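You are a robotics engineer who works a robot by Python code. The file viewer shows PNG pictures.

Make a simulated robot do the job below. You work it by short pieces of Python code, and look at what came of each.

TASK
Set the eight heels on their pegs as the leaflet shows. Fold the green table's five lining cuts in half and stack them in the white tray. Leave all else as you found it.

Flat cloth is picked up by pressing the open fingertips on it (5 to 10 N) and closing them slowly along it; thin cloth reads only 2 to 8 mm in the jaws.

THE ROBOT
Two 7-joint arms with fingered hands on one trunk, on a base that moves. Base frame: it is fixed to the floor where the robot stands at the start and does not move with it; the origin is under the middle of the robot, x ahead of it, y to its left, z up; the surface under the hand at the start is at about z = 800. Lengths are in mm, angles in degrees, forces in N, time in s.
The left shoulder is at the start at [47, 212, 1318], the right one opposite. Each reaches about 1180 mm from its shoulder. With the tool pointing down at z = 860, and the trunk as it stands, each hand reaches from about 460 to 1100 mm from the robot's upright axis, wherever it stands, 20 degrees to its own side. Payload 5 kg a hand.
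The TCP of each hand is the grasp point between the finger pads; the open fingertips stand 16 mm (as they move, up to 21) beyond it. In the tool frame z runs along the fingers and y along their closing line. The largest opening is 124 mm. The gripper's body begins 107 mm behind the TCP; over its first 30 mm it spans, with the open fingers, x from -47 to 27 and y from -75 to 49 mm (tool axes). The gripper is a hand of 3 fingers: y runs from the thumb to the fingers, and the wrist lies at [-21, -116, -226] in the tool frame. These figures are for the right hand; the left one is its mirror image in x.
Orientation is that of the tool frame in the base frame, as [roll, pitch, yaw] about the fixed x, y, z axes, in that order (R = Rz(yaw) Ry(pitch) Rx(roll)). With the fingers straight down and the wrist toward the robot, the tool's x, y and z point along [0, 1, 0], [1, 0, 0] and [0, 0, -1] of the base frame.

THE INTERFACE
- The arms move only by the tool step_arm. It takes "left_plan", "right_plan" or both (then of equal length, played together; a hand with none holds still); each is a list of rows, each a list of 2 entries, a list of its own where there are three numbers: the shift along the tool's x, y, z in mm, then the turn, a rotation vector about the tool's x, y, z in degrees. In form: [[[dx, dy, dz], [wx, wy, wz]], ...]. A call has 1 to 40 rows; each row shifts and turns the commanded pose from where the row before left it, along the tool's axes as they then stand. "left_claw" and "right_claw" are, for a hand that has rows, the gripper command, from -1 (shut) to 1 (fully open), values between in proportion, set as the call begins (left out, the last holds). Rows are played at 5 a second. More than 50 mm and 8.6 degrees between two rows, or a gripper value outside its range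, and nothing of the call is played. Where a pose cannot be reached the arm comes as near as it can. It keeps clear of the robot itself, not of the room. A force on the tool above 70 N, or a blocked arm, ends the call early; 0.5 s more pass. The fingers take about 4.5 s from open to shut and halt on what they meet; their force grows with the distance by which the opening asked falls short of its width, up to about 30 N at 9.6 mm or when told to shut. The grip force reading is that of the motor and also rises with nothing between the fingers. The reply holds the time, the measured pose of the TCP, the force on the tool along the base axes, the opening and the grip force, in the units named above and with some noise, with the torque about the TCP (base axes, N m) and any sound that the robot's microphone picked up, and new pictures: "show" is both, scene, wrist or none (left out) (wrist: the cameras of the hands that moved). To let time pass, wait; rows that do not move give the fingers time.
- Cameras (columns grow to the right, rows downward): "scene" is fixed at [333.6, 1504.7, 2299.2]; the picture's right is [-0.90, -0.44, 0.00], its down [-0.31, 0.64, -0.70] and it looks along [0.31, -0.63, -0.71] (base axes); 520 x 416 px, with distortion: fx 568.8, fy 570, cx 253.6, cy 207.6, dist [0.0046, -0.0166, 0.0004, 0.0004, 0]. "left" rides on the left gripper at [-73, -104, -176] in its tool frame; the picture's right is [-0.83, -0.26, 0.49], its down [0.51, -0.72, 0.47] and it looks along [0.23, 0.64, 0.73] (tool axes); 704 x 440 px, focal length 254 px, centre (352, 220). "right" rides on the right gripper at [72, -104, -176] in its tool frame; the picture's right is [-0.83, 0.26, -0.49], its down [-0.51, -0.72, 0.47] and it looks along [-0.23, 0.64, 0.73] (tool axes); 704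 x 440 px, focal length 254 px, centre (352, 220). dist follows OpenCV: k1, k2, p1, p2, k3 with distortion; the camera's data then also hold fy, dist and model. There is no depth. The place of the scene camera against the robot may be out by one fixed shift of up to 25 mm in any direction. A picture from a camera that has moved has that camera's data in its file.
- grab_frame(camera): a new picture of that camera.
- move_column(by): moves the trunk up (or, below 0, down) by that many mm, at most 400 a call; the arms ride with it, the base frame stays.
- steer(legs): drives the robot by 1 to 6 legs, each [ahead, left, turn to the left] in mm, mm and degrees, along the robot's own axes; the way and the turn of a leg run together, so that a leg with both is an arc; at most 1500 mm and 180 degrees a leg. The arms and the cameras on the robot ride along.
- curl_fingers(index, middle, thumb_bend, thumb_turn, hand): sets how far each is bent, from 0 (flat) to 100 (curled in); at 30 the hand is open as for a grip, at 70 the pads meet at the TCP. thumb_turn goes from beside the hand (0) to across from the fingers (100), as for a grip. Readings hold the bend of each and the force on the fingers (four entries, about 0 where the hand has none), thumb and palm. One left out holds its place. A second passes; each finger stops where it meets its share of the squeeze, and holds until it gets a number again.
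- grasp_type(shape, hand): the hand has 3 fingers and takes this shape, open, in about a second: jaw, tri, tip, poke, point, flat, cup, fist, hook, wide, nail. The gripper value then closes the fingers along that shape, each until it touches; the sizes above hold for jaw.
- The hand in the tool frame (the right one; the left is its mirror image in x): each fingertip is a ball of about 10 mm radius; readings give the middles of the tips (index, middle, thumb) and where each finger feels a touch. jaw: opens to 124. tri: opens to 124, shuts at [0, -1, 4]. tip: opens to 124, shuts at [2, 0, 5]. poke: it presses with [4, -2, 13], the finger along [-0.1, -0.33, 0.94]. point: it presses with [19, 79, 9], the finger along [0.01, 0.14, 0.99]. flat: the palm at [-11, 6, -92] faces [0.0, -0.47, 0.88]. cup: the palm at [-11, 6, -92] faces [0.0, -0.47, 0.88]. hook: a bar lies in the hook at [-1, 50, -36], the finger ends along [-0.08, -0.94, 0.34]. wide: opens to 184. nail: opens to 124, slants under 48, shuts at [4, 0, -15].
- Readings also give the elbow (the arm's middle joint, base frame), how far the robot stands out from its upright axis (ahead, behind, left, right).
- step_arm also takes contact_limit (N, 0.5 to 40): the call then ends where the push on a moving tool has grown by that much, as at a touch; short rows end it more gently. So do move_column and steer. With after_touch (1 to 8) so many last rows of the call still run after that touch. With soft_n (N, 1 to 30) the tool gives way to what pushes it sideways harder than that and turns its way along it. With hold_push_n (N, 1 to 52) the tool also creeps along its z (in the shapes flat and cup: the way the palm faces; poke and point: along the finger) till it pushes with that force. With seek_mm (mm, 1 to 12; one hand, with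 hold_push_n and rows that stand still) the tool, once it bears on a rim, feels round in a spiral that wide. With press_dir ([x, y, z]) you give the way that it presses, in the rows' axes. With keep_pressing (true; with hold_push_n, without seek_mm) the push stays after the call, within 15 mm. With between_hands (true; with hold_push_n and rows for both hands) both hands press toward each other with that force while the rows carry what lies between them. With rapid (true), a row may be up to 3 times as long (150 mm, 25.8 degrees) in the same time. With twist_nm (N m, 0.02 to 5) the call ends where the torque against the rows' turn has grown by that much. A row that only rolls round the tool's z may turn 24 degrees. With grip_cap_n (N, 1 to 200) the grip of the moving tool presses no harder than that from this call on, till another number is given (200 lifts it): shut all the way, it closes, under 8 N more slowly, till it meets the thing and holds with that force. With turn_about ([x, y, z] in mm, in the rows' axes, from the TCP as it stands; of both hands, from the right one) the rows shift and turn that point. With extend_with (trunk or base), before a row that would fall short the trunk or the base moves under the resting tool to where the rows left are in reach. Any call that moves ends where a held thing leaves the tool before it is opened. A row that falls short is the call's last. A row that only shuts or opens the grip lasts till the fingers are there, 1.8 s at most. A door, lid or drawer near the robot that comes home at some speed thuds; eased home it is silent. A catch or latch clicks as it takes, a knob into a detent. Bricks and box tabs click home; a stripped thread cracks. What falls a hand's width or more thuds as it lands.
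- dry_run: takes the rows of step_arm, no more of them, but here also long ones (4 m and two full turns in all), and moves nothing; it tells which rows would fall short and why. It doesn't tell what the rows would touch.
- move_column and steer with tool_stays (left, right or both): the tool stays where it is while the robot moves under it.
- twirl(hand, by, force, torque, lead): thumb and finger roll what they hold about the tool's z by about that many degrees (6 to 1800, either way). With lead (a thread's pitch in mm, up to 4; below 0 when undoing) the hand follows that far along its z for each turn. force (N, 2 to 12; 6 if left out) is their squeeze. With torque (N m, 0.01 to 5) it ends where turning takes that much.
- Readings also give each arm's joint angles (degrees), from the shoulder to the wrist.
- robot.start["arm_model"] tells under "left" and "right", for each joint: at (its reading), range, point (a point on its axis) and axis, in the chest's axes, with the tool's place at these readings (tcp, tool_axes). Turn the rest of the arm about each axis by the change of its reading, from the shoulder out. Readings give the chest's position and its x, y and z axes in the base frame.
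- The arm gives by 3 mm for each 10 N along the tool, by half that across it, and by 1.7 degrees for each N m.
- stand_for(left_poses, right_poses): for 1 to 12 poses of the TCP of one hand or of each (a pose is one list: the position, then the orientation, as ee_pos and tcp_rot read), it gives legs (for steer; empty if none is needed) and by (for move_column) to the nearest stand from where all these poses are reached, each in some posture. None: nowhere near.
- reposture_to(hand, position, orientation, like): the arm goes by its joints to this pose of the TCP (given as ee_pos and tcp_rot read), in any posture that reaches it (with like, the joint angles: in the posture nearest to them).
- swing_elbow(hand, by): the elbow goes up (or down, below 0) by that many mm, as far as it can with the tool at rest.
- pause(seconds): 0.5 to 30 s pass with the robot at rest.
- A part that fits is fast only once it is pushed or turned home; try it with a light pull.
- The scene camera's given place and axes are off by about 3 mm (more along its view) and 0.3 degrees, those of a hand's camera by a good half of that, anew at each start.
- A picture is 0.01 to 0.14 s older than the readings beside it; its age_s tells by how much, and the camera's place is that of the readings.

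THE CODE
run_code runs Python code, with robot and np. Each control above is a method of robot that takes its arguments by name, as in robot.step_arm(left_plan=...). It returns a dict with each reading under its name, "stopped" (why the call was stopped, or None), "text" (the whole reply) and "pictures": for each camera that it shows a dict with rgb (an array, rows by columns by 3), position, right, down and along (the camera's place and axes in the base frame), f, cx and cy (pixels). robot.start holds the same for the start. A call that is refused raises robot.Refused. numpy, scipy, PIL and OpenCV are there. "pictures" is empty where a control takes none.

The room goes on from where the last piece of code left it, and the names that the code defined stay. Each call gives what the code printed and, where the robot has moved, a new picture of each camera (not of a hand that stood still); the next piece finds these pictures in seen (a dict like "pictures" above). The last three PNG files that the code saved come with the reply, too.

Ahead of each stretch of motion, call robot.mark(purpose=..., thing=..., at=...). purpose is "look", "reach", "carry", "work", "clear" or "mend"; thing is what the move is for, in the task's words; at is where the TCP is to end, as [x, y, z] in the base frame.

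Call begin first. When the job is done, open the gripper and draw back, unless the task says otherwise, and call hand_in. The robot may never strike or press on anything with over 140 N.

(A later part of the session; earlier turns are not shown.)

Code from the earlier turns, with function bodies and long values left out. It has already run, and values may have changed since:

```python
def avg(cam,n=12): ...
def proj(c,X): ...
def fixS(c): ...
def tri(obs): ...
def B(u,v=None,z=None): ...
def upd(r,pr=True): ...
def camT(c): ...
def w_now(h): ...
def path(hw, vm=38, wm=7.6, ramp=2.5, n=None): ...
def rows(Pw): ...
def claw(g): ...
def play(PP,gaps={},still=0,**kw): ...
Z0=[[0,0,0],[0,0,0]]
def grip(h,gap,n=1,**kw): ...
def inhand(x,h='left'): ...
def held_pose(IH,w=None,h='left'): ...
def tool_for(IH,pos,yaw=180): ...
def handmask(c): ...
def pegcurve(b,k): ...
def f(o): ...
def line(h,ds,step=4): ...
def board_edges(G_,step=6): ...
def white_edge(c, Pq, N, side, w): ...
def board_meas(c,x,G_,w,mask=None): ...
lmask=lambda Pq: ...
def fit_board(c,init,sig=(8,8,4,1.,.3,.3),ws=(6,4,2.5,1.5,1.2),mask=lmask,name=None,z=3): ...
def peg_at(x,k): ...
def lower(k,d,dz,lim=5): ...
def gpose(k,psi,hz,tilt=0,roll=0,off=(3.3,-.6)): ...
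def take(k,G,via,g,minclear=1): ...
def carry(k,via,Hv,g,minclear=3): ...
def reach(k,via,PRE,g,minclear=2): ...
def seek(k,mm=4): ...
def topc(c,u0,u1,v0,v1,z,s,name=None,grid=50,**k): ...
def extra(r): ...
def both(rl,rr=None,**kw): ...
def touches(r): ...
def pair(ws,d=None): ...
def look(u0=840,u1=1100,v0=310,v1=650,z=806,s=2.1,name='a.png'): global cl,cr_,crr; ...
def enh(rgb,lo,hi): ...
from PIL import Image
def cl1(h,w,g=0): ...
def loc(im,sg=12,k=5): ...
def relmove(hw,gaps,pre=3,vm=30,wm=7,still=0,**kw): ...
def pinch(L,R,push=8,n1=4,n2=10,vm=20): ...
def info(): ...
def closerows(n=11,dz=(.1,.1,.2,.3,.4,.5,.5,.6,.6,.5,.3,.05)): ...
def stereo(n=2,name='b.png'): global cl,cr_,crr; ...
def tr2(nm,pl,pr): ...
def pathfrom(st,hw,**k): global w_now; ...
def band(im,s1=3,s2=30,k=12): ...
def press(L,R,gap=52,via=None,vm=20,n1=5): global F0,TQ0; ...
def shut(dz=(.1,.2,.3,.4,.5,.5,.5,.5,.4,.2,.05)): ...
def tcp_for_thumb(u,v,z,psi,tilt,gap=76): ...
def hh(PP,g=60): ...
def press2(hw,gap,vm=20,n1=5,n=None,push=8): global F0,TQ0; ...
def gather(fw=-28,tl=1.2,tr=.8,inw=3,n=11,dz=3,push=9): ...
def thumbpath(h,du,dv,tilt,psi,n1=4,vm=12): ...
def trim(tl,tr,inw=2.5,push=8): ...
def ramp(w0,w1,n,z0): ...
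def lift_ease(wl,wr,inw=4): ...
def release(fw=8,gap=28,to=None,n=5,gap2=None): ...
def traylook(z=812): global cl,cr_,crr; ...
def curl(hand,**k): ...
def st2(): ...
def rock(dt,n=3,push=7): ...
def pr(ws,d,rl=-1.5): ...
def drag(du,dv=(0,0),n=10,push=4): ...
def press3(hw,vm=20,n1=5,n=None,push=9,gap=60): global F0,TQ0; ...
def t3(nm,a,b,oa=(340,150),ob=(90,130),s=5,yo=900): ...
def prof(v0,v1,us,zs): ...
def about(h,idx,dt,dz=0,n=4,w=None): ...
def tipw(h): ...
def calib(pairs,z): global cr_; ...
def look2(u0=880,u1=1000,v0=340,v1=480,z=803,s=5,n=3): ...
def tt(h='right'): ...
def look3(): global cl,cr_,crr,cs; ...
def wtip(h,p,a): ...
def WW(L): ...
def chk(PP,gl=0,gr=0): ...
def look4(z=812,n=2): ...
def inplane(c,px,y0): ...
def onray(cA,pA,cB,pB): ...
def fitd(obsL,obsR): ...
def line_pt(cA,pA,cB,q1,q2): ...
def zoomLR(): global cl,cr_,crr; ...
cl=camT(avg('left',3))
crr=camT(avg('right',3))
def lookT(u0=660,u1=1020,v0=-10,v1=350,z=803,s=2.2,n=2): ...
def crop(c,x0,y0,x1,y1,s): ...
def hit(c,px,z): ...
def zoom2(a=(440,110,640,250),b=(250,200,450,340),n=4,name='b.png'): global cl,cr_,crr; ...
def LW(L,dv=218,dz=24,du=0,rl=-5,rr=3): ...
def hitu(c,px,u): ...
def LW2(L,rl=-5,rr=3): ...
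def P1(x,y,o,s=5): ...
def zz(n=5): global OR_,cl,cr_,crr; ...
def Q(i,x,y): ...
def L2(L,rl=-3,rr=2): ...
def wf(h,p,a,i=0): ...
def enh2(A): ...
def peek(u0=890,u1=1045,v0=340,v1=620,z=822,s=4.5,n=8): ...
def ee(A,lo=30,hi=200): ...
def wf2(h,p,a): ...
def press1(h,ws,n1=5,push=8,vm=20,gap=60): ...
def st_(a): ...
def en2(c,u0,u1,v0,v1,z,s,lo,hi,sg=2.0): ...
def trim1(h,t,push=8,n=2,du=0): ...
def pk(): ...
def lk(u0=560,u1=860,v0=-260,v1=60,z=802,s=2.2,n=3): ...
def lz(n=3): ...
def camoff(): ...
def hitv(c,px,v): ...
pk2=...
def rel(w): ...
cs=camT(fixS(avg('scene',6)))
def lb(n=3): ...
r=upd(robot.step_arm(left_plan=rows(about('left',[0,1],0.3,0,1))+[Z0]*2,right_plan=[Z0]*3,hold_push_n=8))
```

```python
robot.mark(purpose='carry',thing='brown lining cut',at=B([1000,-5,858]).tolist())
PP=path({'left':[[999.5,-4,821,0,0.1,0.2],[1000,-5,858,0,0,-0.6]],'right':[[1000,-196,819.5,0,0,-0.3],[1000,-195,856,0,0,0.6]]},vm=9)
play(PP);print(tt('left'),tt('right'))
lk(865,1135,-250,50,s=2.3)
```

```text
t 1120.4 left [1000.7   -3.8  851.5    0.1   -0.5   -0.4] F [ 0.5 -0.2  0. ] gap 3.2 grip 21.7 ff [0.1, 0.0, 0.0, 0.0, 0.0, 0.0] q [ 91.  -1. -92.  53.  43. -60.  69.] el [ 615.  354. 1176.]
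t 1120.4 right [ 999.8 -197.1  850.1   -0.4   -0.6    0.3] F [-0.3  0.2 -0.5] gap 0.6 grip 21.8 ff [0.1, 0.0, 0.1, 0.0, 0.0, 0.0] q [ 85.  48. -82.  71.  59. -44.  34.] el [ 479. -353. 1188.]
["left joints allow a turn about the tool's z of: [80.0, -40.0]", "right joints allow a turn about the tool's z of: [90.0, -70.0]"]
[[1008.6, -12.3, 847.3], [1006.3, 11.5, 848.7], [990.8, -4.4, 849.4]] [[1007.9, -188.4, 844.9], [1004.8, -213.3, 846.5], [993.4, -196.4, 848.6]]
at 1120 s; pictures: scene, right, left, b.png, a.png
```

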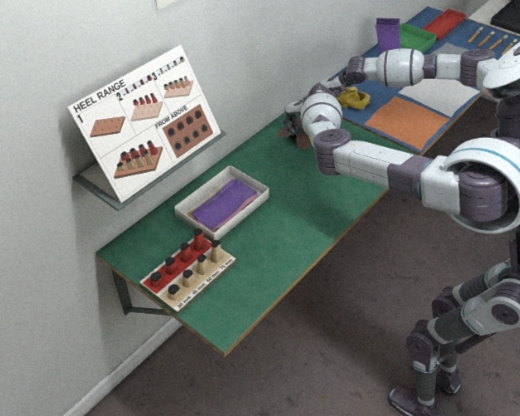

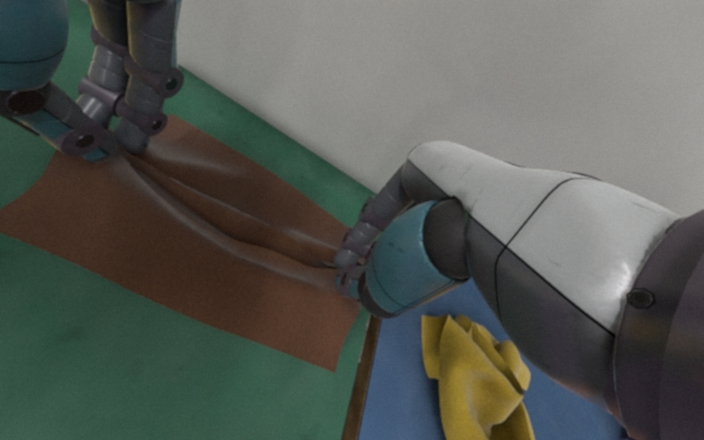

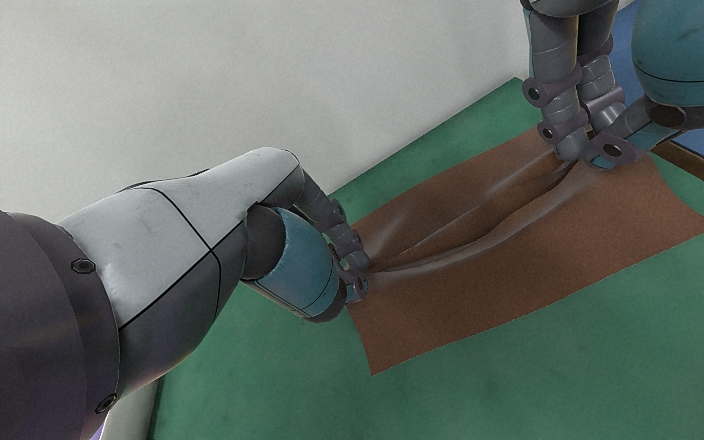

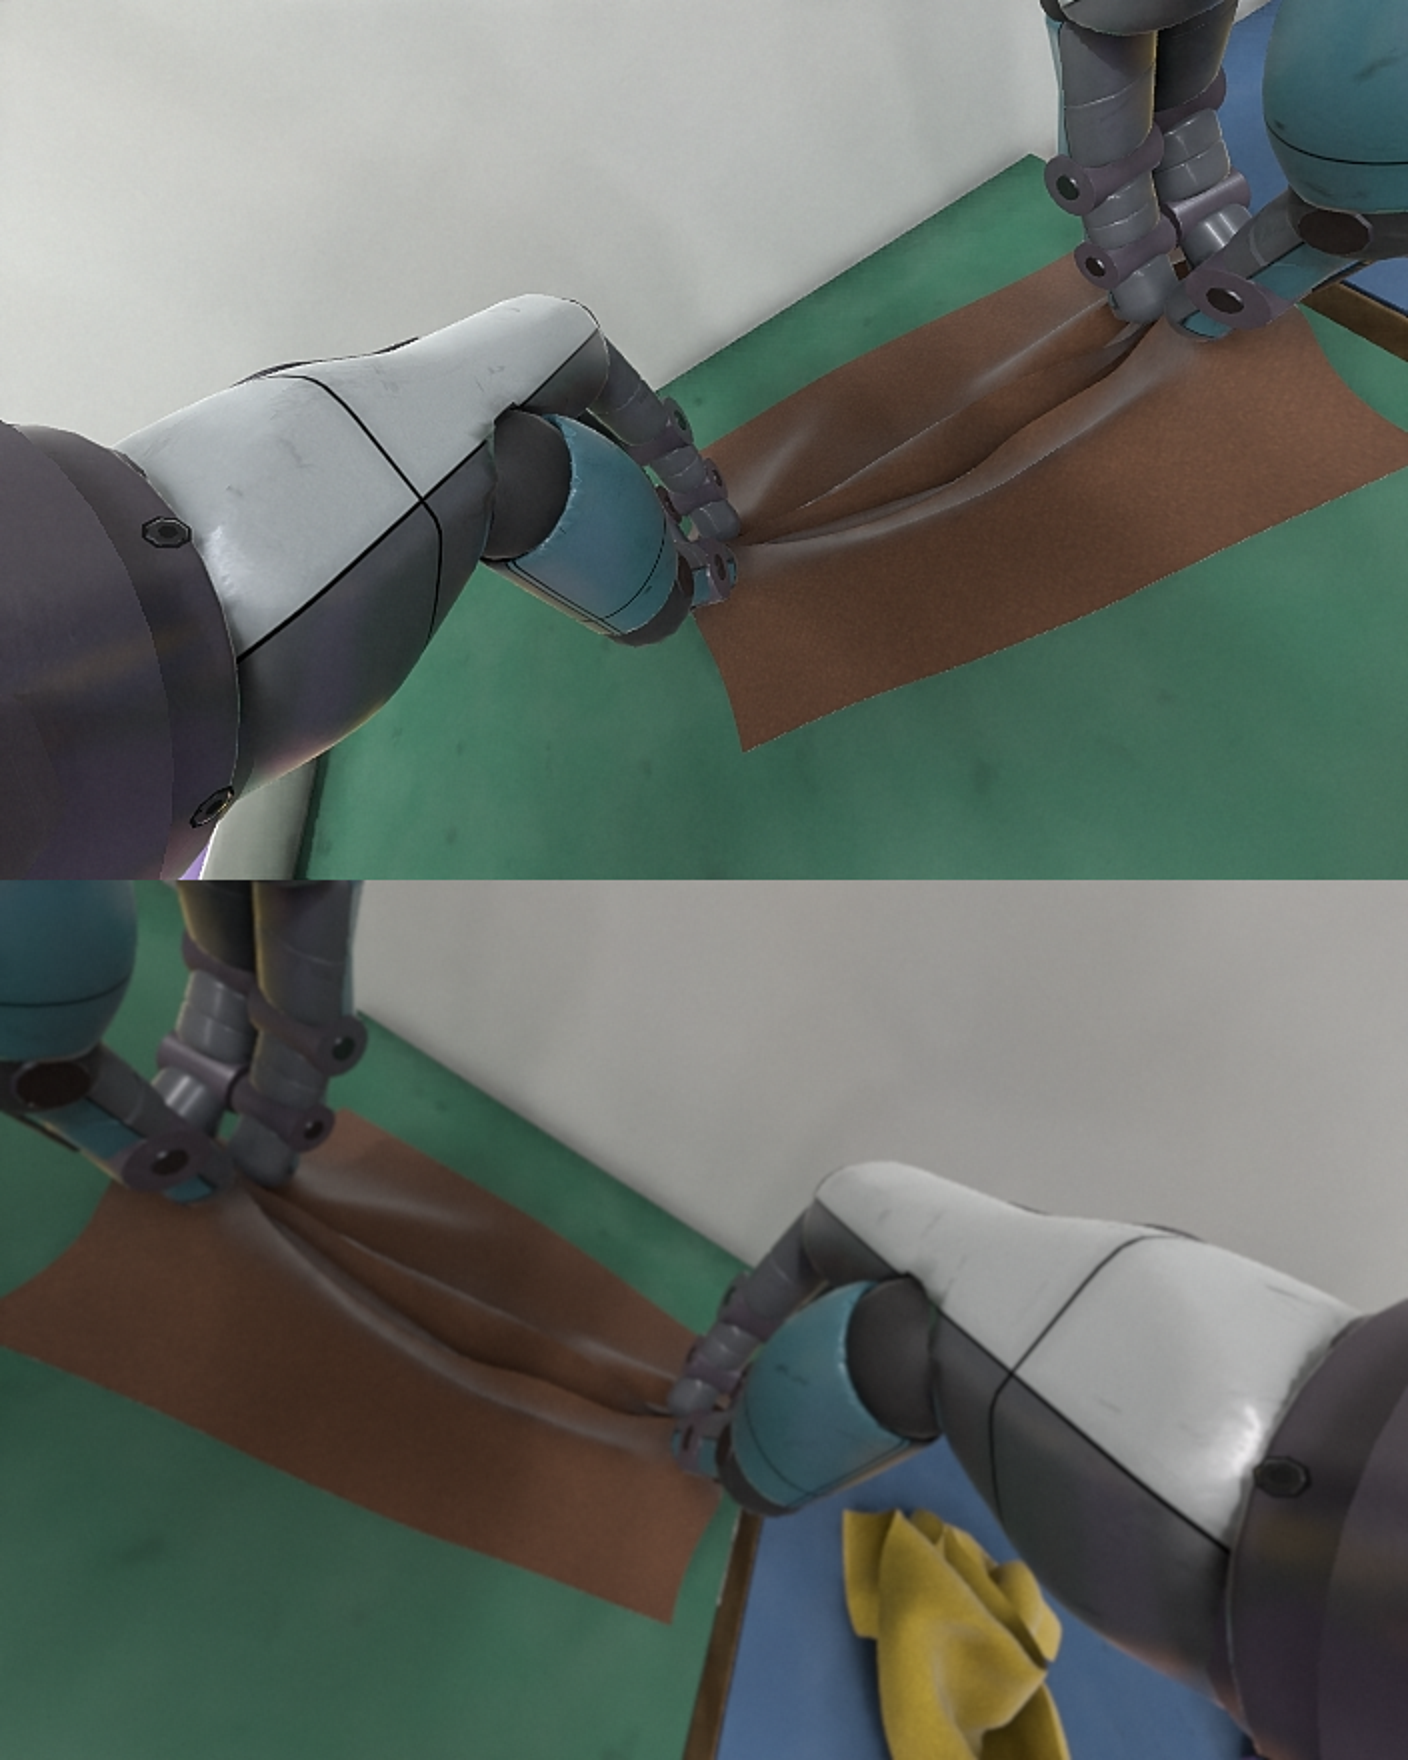

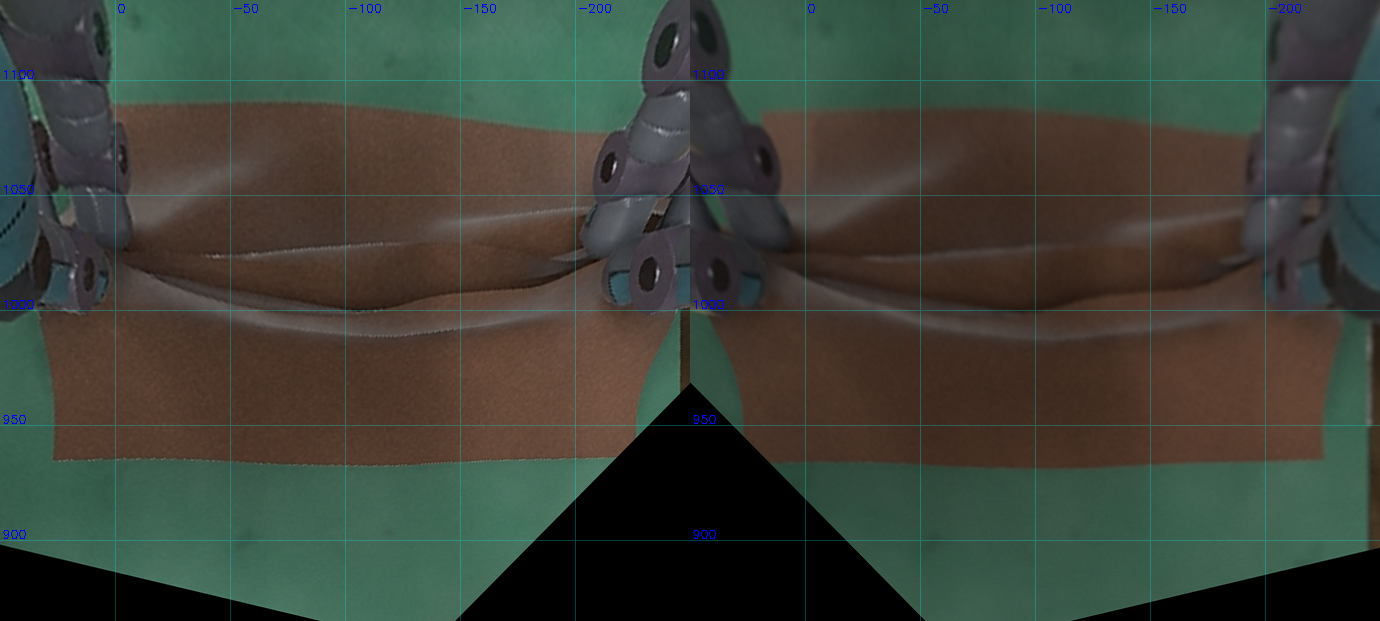

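```python
D_RL=np.array([-0.5,-190,-1.5])
ws=[[999,-3,900,0,0],[985,5,960,0,0],[925,170,995,0,0],[880,400,1000,0,0],[885,550,1000,0,0],[902,577,988,0,0],[906,577,960,0,0]]
hw=pr(ws,D_RL,-0.6)
PP=path(hw,vm=25);ok=chk(PP);print(ok,len(PP['left']))
if ok[0] and ok[1]>15 and len(PP['left'])<=41:
    robot.mark(purpose='carry',thing='brown lining cut',at=B([1004,577,852]).tolist())
    play(PP);print(tt('left'),tt('right'))
    look3();Image.fromarray(crop(cs,185,175,255,245,14)).save('a.png')
```

```text
every row is in reach
left fingertips at the last pose, as now bent (base frame): [[1025.0, 323.0, 958.0], [1028.0, 347.0, 959.0], [1009.0, 336.0, 960.0]]
right fingertips at the last pose, as now bent (base frame): [[981.0, 157.0, 955.0], [972.0, 133.0, 957.0], [964.0, 153.0, 958.0]]
left 33 rows; ik err 0.0; q [ 96.  63. -89.  95.  58. -51.  44.] hand-shelf 28@30;
right 33 rows; ik err 0.0; q [ 93.   7. -85.  80.  39. -79.  76.] hand-table 34@0;
hh (np.float64(24.6), 4) min 28.4
(True, np.float64(28.39723070482811), np.float64(24.6)) 34
t 1127.5 left [904.3 577.2 961.2   0.2   0.1  -0.6] F [-0.1 -0.2 -0.1] gap 3.2 grip 22.6 ff [0.0, 0.0, 0.1, 0.1, 0.1, 0.0] q [ 96.  63. -90.  96.  58. -50.  45.] el [ 406.  810. 1267.]
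t 1127.5 right [903.2 386.9 959.7   0.2   0.4   0.6] F [-0.2  0.   0.2] gap 0.6 grip 21.8 ff [0.0, 0.0, 0.0, 0.1, 0.1, 0.1] q [ 93.   7. -86.  81.  39. -79.  76.] el [ 621.  -48. 1196.]
["left joints allow a turn about the tool's z of: [180.0, -150.0]", "right joints allow a turn about the tool's z of: [90.0, -130.0]"]
[[912.2, 568.7, 957.1], [909.9, 592.5, 958.4], [894.4, 576.6, 959.0]] [[911.3, 395.7, 954.6], [908.3, 370.8, 956.1], [896.8, 387.6, 958.1]]
at 1129 s; pictures: scene, right, left, b.png, a.png
```

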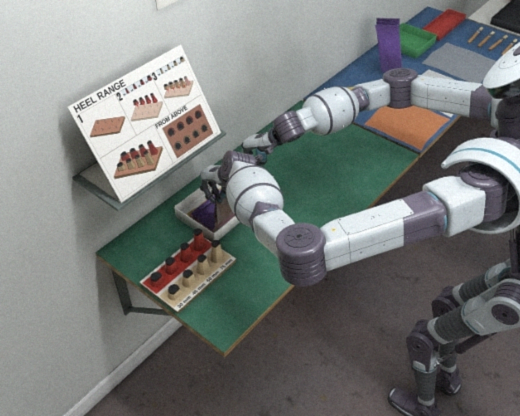

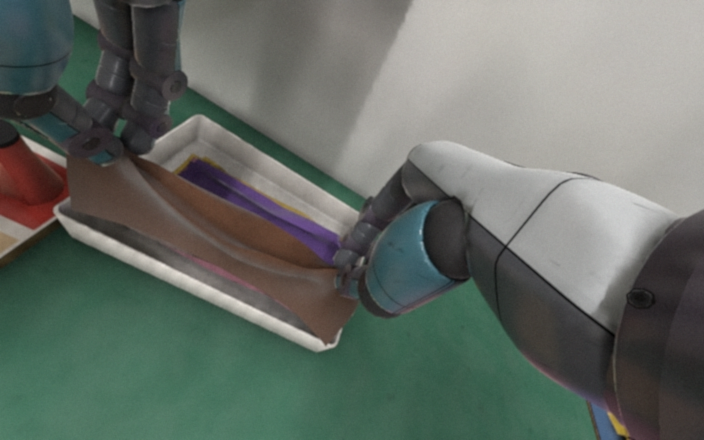

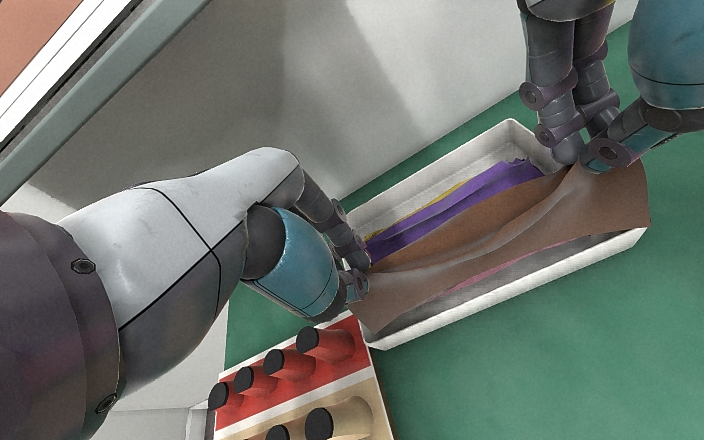

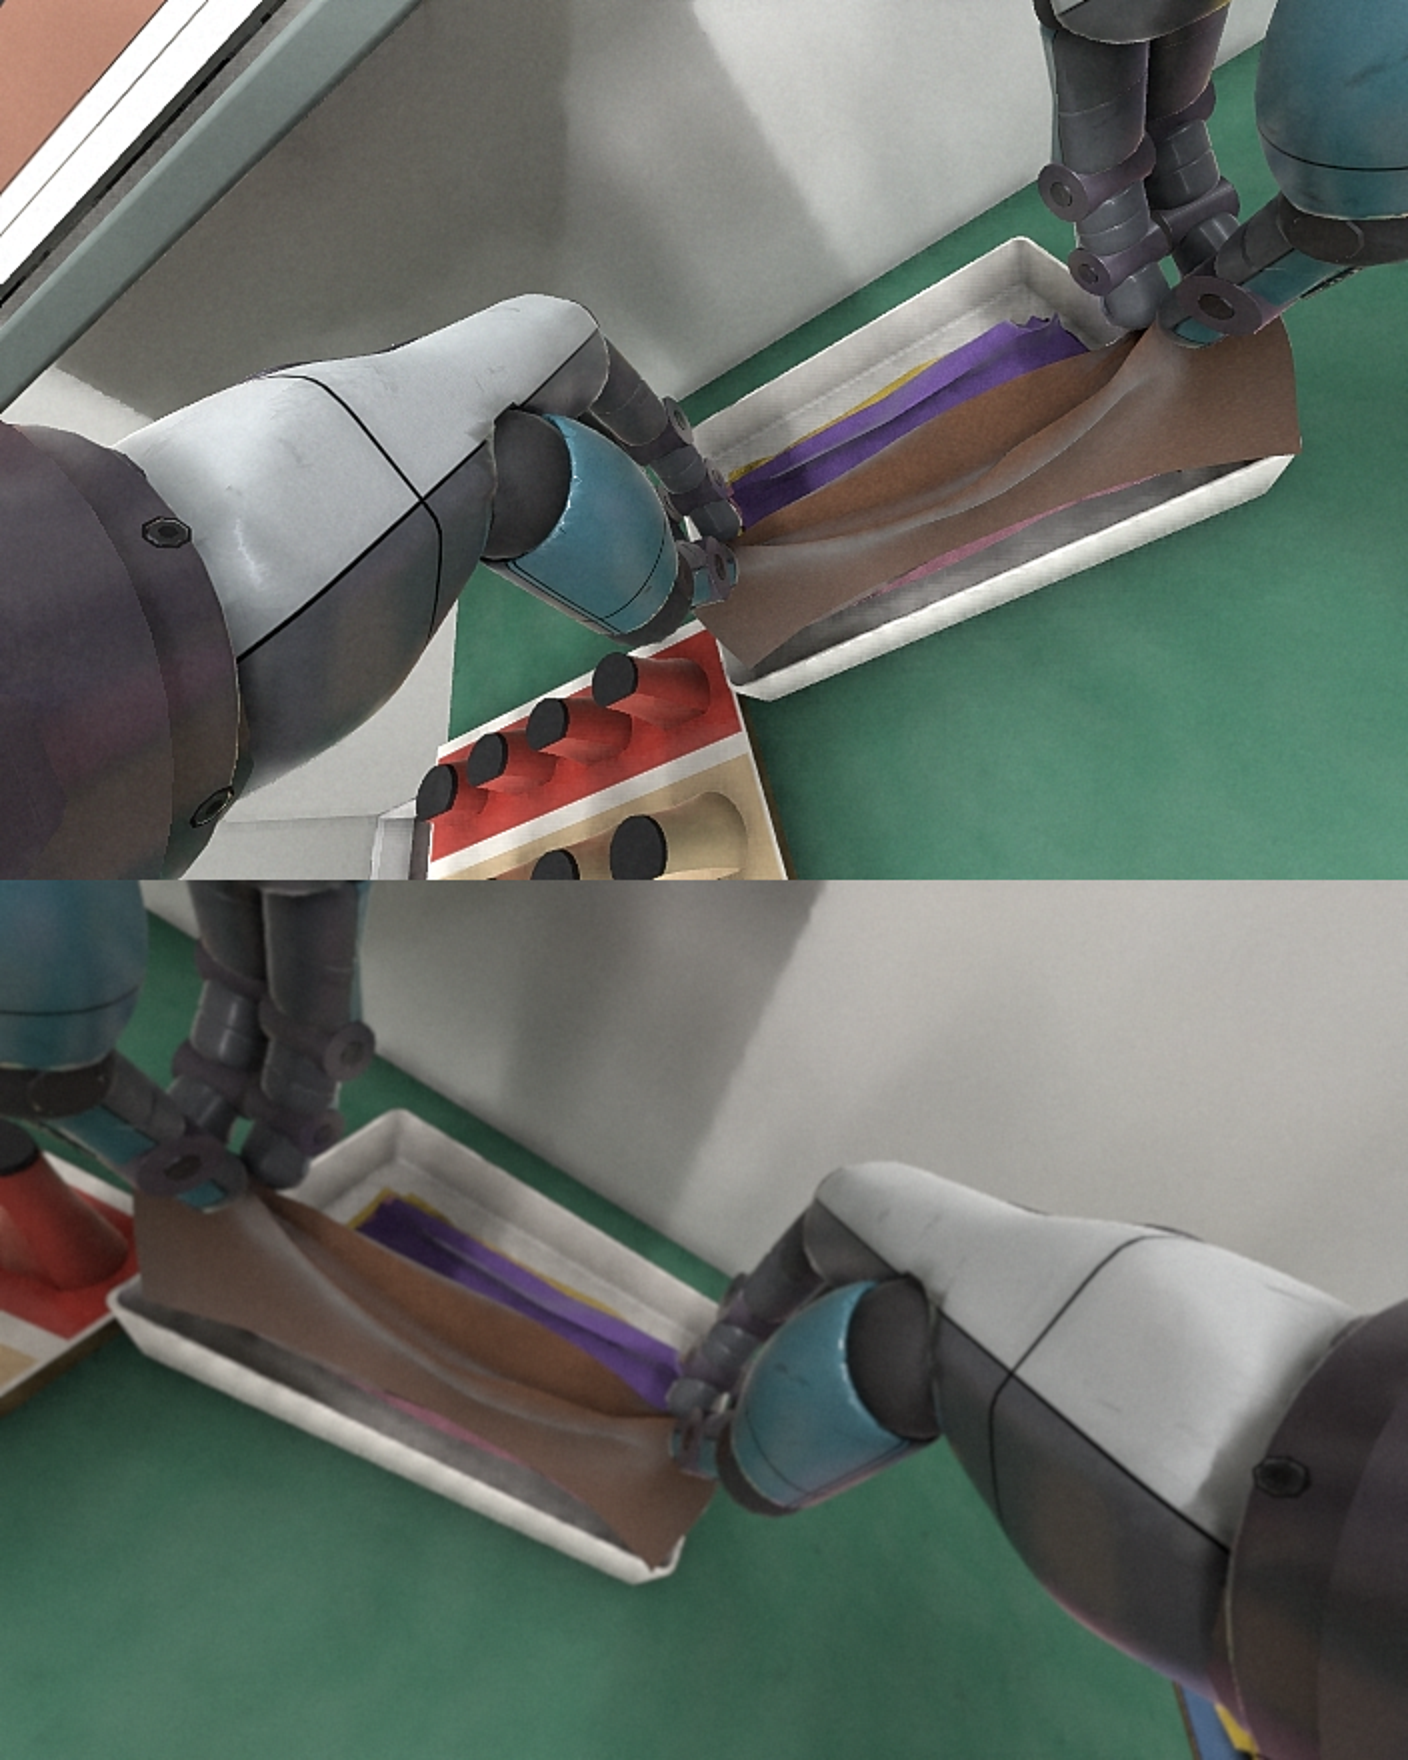

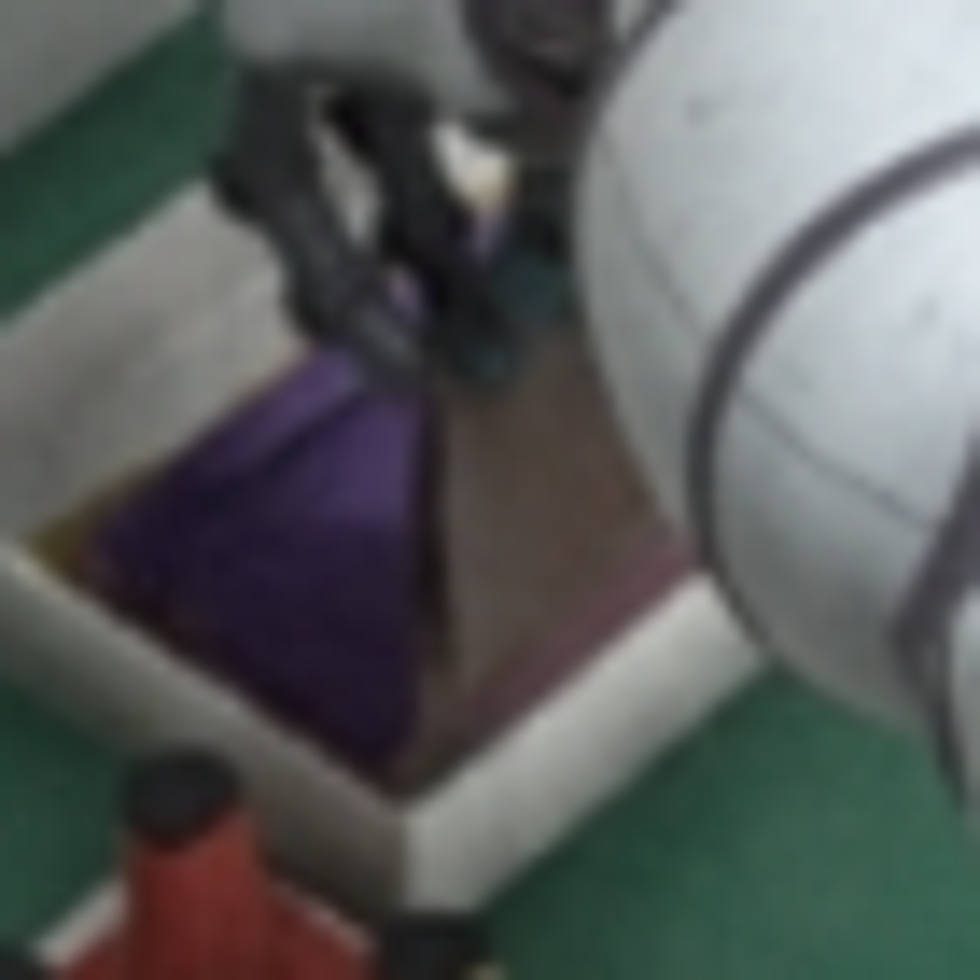

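```python
X,e=tri([(cl,(375,335)),(crr,(72,209))]);print('NL',X.round(1),e, 'in scene',proj(cs,X).round(1))
X,e=tri([(cl,(650,226)),(crr,(327,346))]);print('NR',X.round(1),e)
for v in (595,605,615): print(v,'far',hitv(cs,(214.6,230),v),'near',hitv(cs,(217.9,223.6),v))
cs=camT(fixS(avg('scene',16)))
a=crop(cs,200,195,240,240,20).astype(float);Image.fromarray(np.clip((a/110)**.8*255,0,255).astype(np.uint8)).save('a.png')
# purple's ridge height
X,e=tri([(cl,(397,229)),(crr,(212,179))]);print('purple ridge',X.round(1),e)
```

```text
NL [875.4 604.4 882. ] [0.19, 0.32] in scene [218.8 221.5]
NR [865.3 356.9 872.3] [0.42, 0.31]
595 far [908.2 595.  808.1] near [889.8 595.  853.9]
605 far [898.  605.  823.9] near [879.7 605.  869.2]
615 far [887.7 615.  839.6] near [869.7 615.  884.5]
purple ridge [942.5 531.5 923.8] [3.31, 3.57]
at 1135 s; pictures: a.png
```

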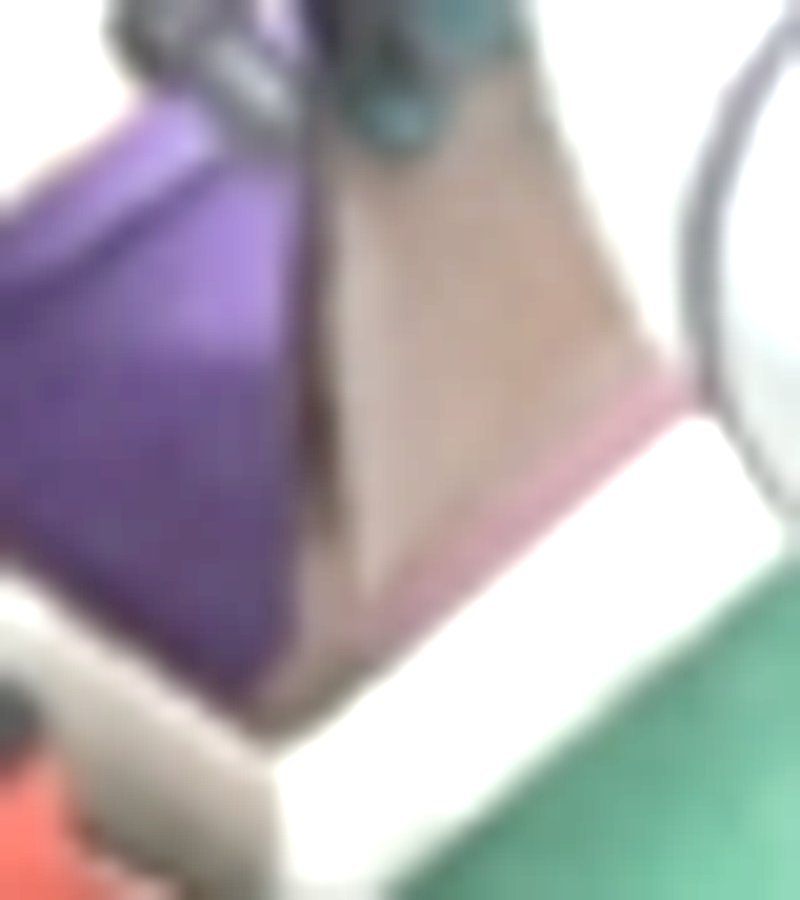

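```python
L=[[911,576,942,0,1],[922,576,926,0,3],[945,576,905,0,5],[975,576,878,0,7],[997,576,853,0,8]]
hw=pr(L,D_RL,-0.6)
for i,(du,dz) in enumerate([(0,0),(0,0),(2,0),(4,0),(6,0)]): hw['right'][i][0]+=du;hw['right'][i][2]+=dz
PP=path(hw,vm=13);ok=chk(PP);print(ok)
if ok[0] and ok[1]>5:
    play(PP);print(tt('left'),tt('right'))
    pk2(824)
```

```text
every row is in reach
left fingertips at the last pose, as now bent (base frame): [[1115.0, 299.0, 851.0], [1118.0, 323.0, 850.0], [1099.0, 312.0, 850.0]]
right fingertips at the last pose, as now bent (base frame): [[1078.0, 131.0, 848.0], [1068.0, 108.0, 849.0], [1060.0, 128.0, 849.0]]
left 14 rows; ik err 0.0; q [ 88.  52. -90.  77.  47. -34.  49.] hand-tray 24@14;
right 14 rows; ik err 0.0; q [ 88.   0. -90.  58.  28. -60.  76.] hand-tray 26@14; hand-table 34@14;
hh (np.float64(25.2), 4) min 23.5
(True, np.float64(23.538125335319478), np.float64(25.2))
t 1142.7 left [997.2 576.2 852.9  -0.1   8.3  -0.6] F [ 0.2 -0.3  0.2] gap 3.2 grip 22.5 ff [0.1, 0.0, 0.1, 0.1, 0.1, 0.1] q [ 88.  52. -91.  77.  47. -34.  50.] el [ 463.  756. 1208.]
t 1142.7 right [1001.5  386.4  850.9    0.3    7.8    0.7] F [-0.3  0.1  0.1] gap 0.3 grip 22.1 ff [0.1, 0.0, 0.0, 0.0, 0.1, 0.1] q [ 88.   0. -90.  58.  28. -60.  75.] el [ 606.    8. 1151.]
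["left joints allow a turn about the tool's z of: [10.0, -140.0]", "right joints allow a turn about the tool's z of: [50.0, -50.0]"]
[[1005.6, 567.7, 850.0], [1003.0, 591.5, 849.8], [987.8, 575.6, 849.3]] [[1010.2, 395.3, 847.0], [1007.1, 370.4, 847.9], [995.3, 387.1, 848.5]]
at 1144 s; pictures: scene, right, left, b.png, a.png
```

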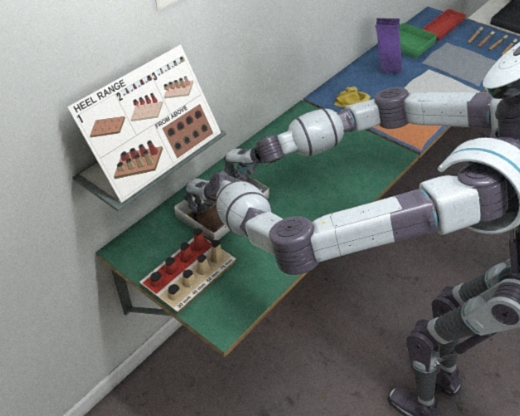

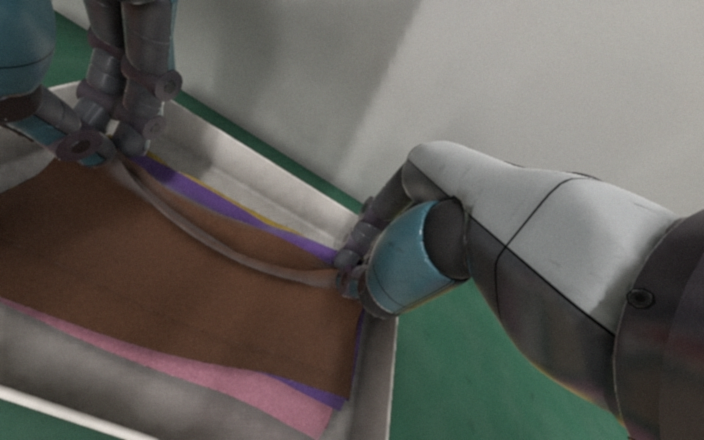

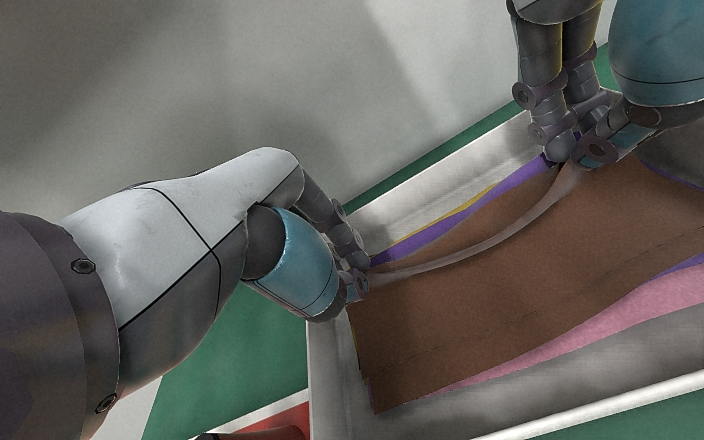

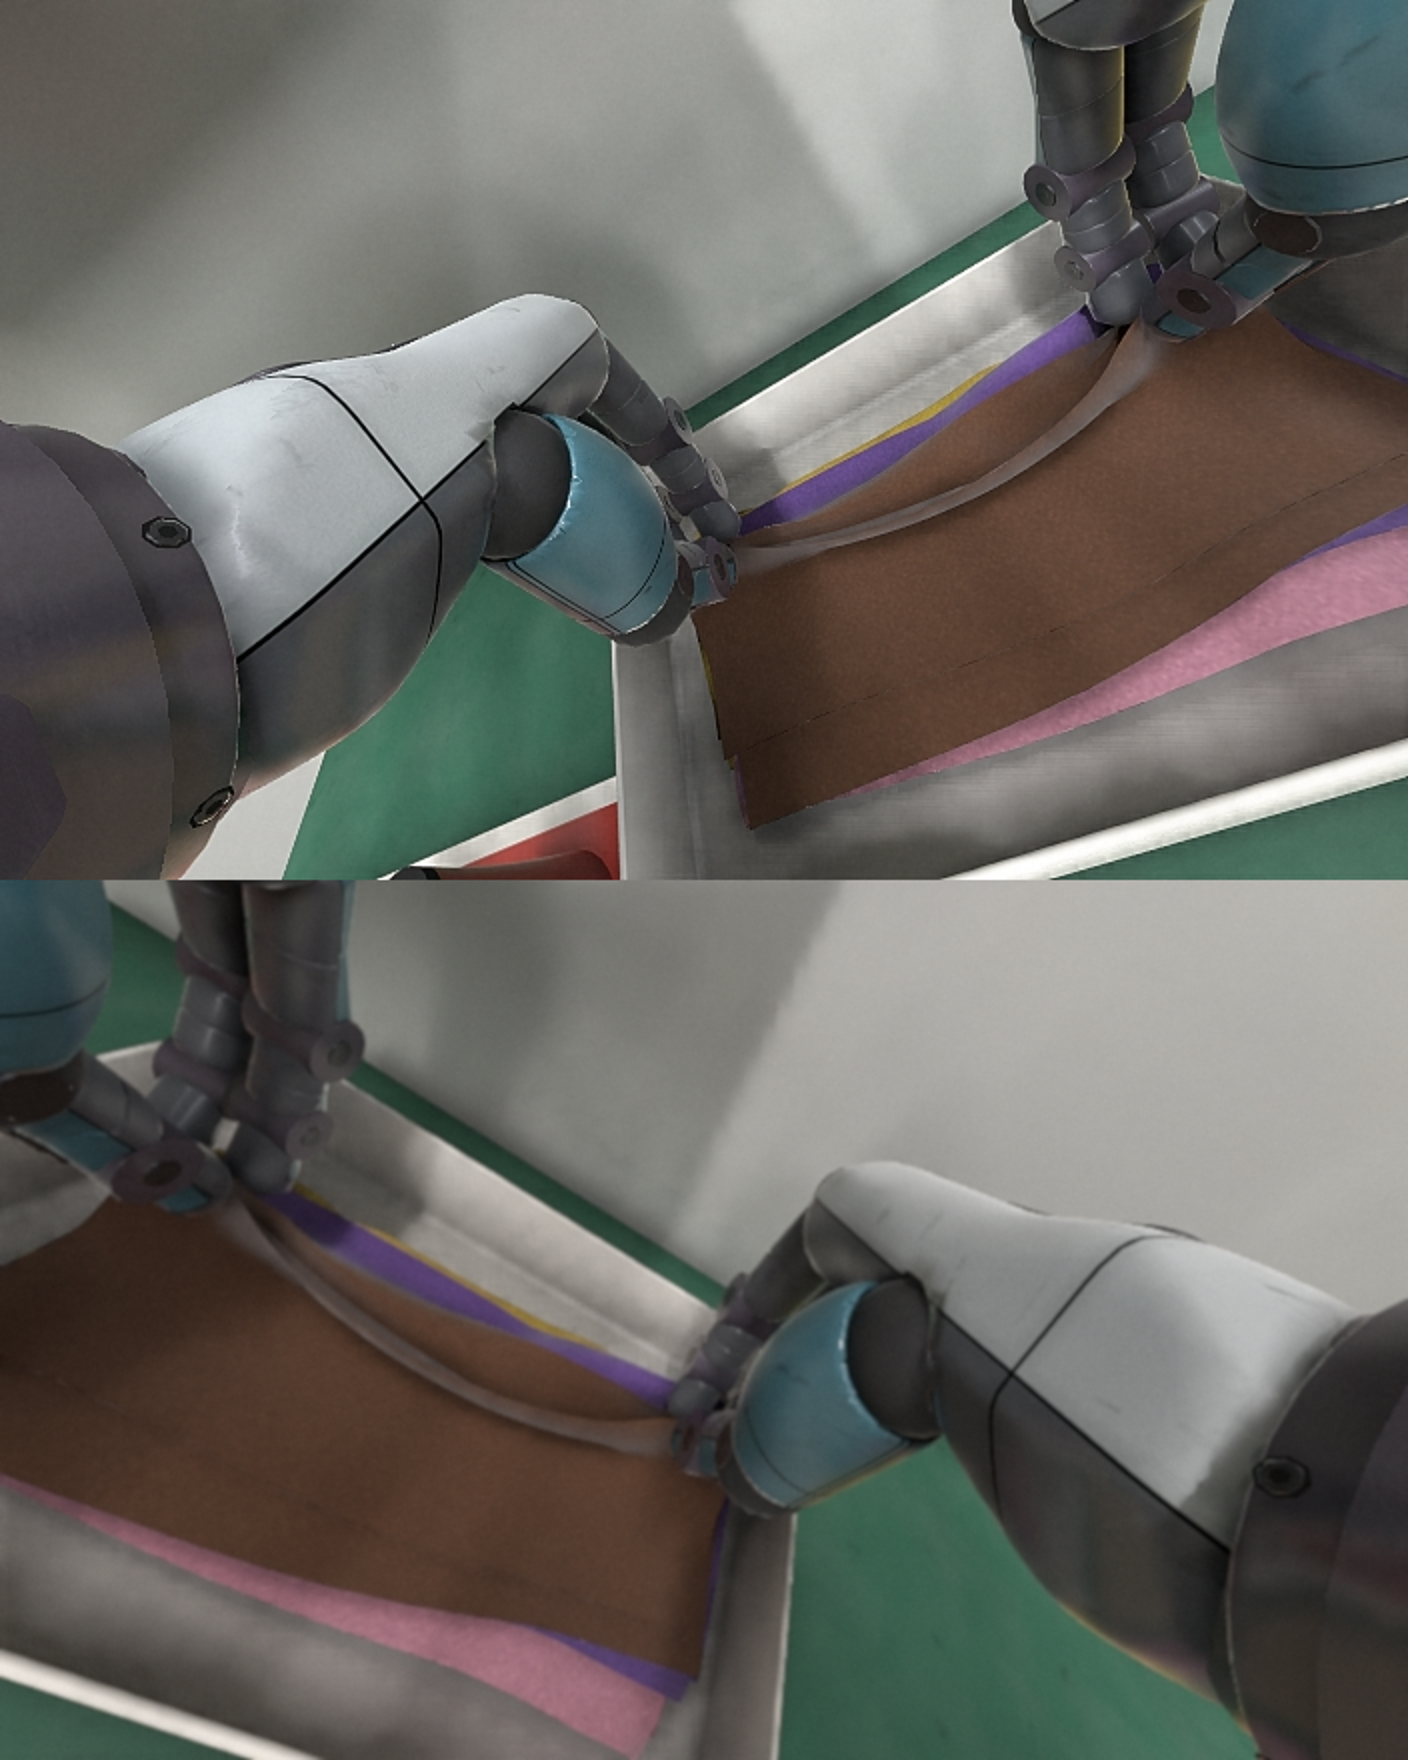

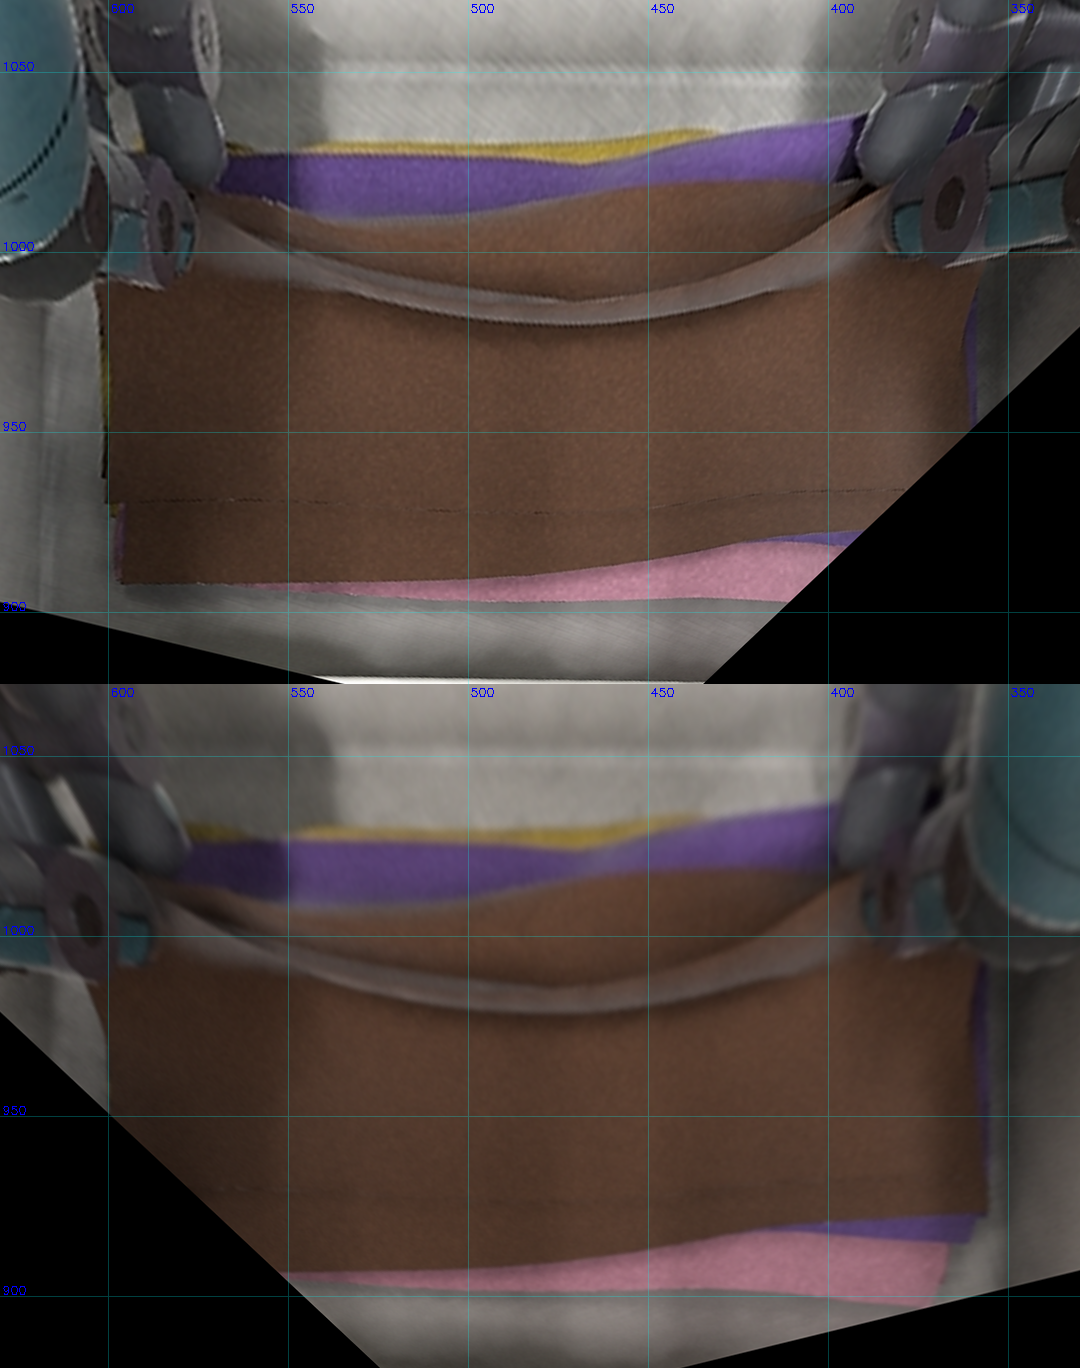

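```python
robot.mark(purpose='clear',thing='brown lining cut',at=B([1002,576,864]).tolist())
wl,wr=w_now('left'),w_now('right')
def rel2(w):
    return np.array([w+np.array([du,0,dz,0,dt,0]) for du,dz,dt in[(0,0,0),(0,-1,0),(1,-2,0),(2,-3,0),(3,-2,-.5),(4,1,-1.5),(4,5,-3),(4,9,-4.5),(4,11,-5)]])
PP={'left':rel2(wl),'right':rel2(wr)};print(chk(PP,30,30))
r=play(PP,{'left':28,'right':28});print(tt('left'),tt('right'))
pk2(826,5)
```

```text
every row is in reach
left fingertips at the last pose, as now bent (base frame): [[1119.0, 298.0, 861.0], [1122.0, 322.0, 861.0], [1103.0, 311.0, 862.0]]
right fingertips at the last pose, as now bent (base frame): [[1081.0, 130.0, 858.0], [1072.0, 107.0, 860.0], [1064.0, 127.0, 860.0]]
left 8 rows; ik err 0.0; q [ 91.  50. -92.  74.  57. -38.  41.] hand-tray 23@2; hand-table 30@3;
right 8 rows; ik err 0.0; q [ 89.  -1. -88.  55.  36. -61.  69.] hand-tray 20@5; hand-table 29@3;
hh (np.float64(26.5), 0) min 20.1
(True, np.float64(20.131458004548453), np.float64(26.5))
t 1147.3 left [1001.4  575.7  864.     0.1    3.4   -0.6] F [ 0.  -0.4  0. ] gap 26.4 grip 0.1 ff [0.0, 0.1, 0.0, 0.0, 0.0, 0.1] q [ 91.  50. -92.  74.  57. -38.  42.] el [ 478.  748. 1220.]
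t 1147.3 right [1005.8  386.4  862.     0.1    3.1    0.9] F [ 0.  -0.1  0.1] gap 29.6 grip 0.0 ff [0.1, 0.0, 0.0, 0.0, 0.1, 0.0] q [ 89.  -1. -87.  55.  35. -61.  69.] el [ 608.   19. 1160.]
["left joints allow a turn about the tool's z of: [80.0, -100.0]", "right joints allow a turn about the tool's z of: [50.0, -80.0]"]
[[1023.9, 566.8, 859.8], [1025.9, 592.0, 859.3], [976.6, 575.5, 857.8]] [[1030.1, 395.1, 858.2], [1029.5, 370.3, 858.2], [980.9, 386.0, 857.1]]
at 1147 s; pictures: scene, right, left, b.png, a.png
```

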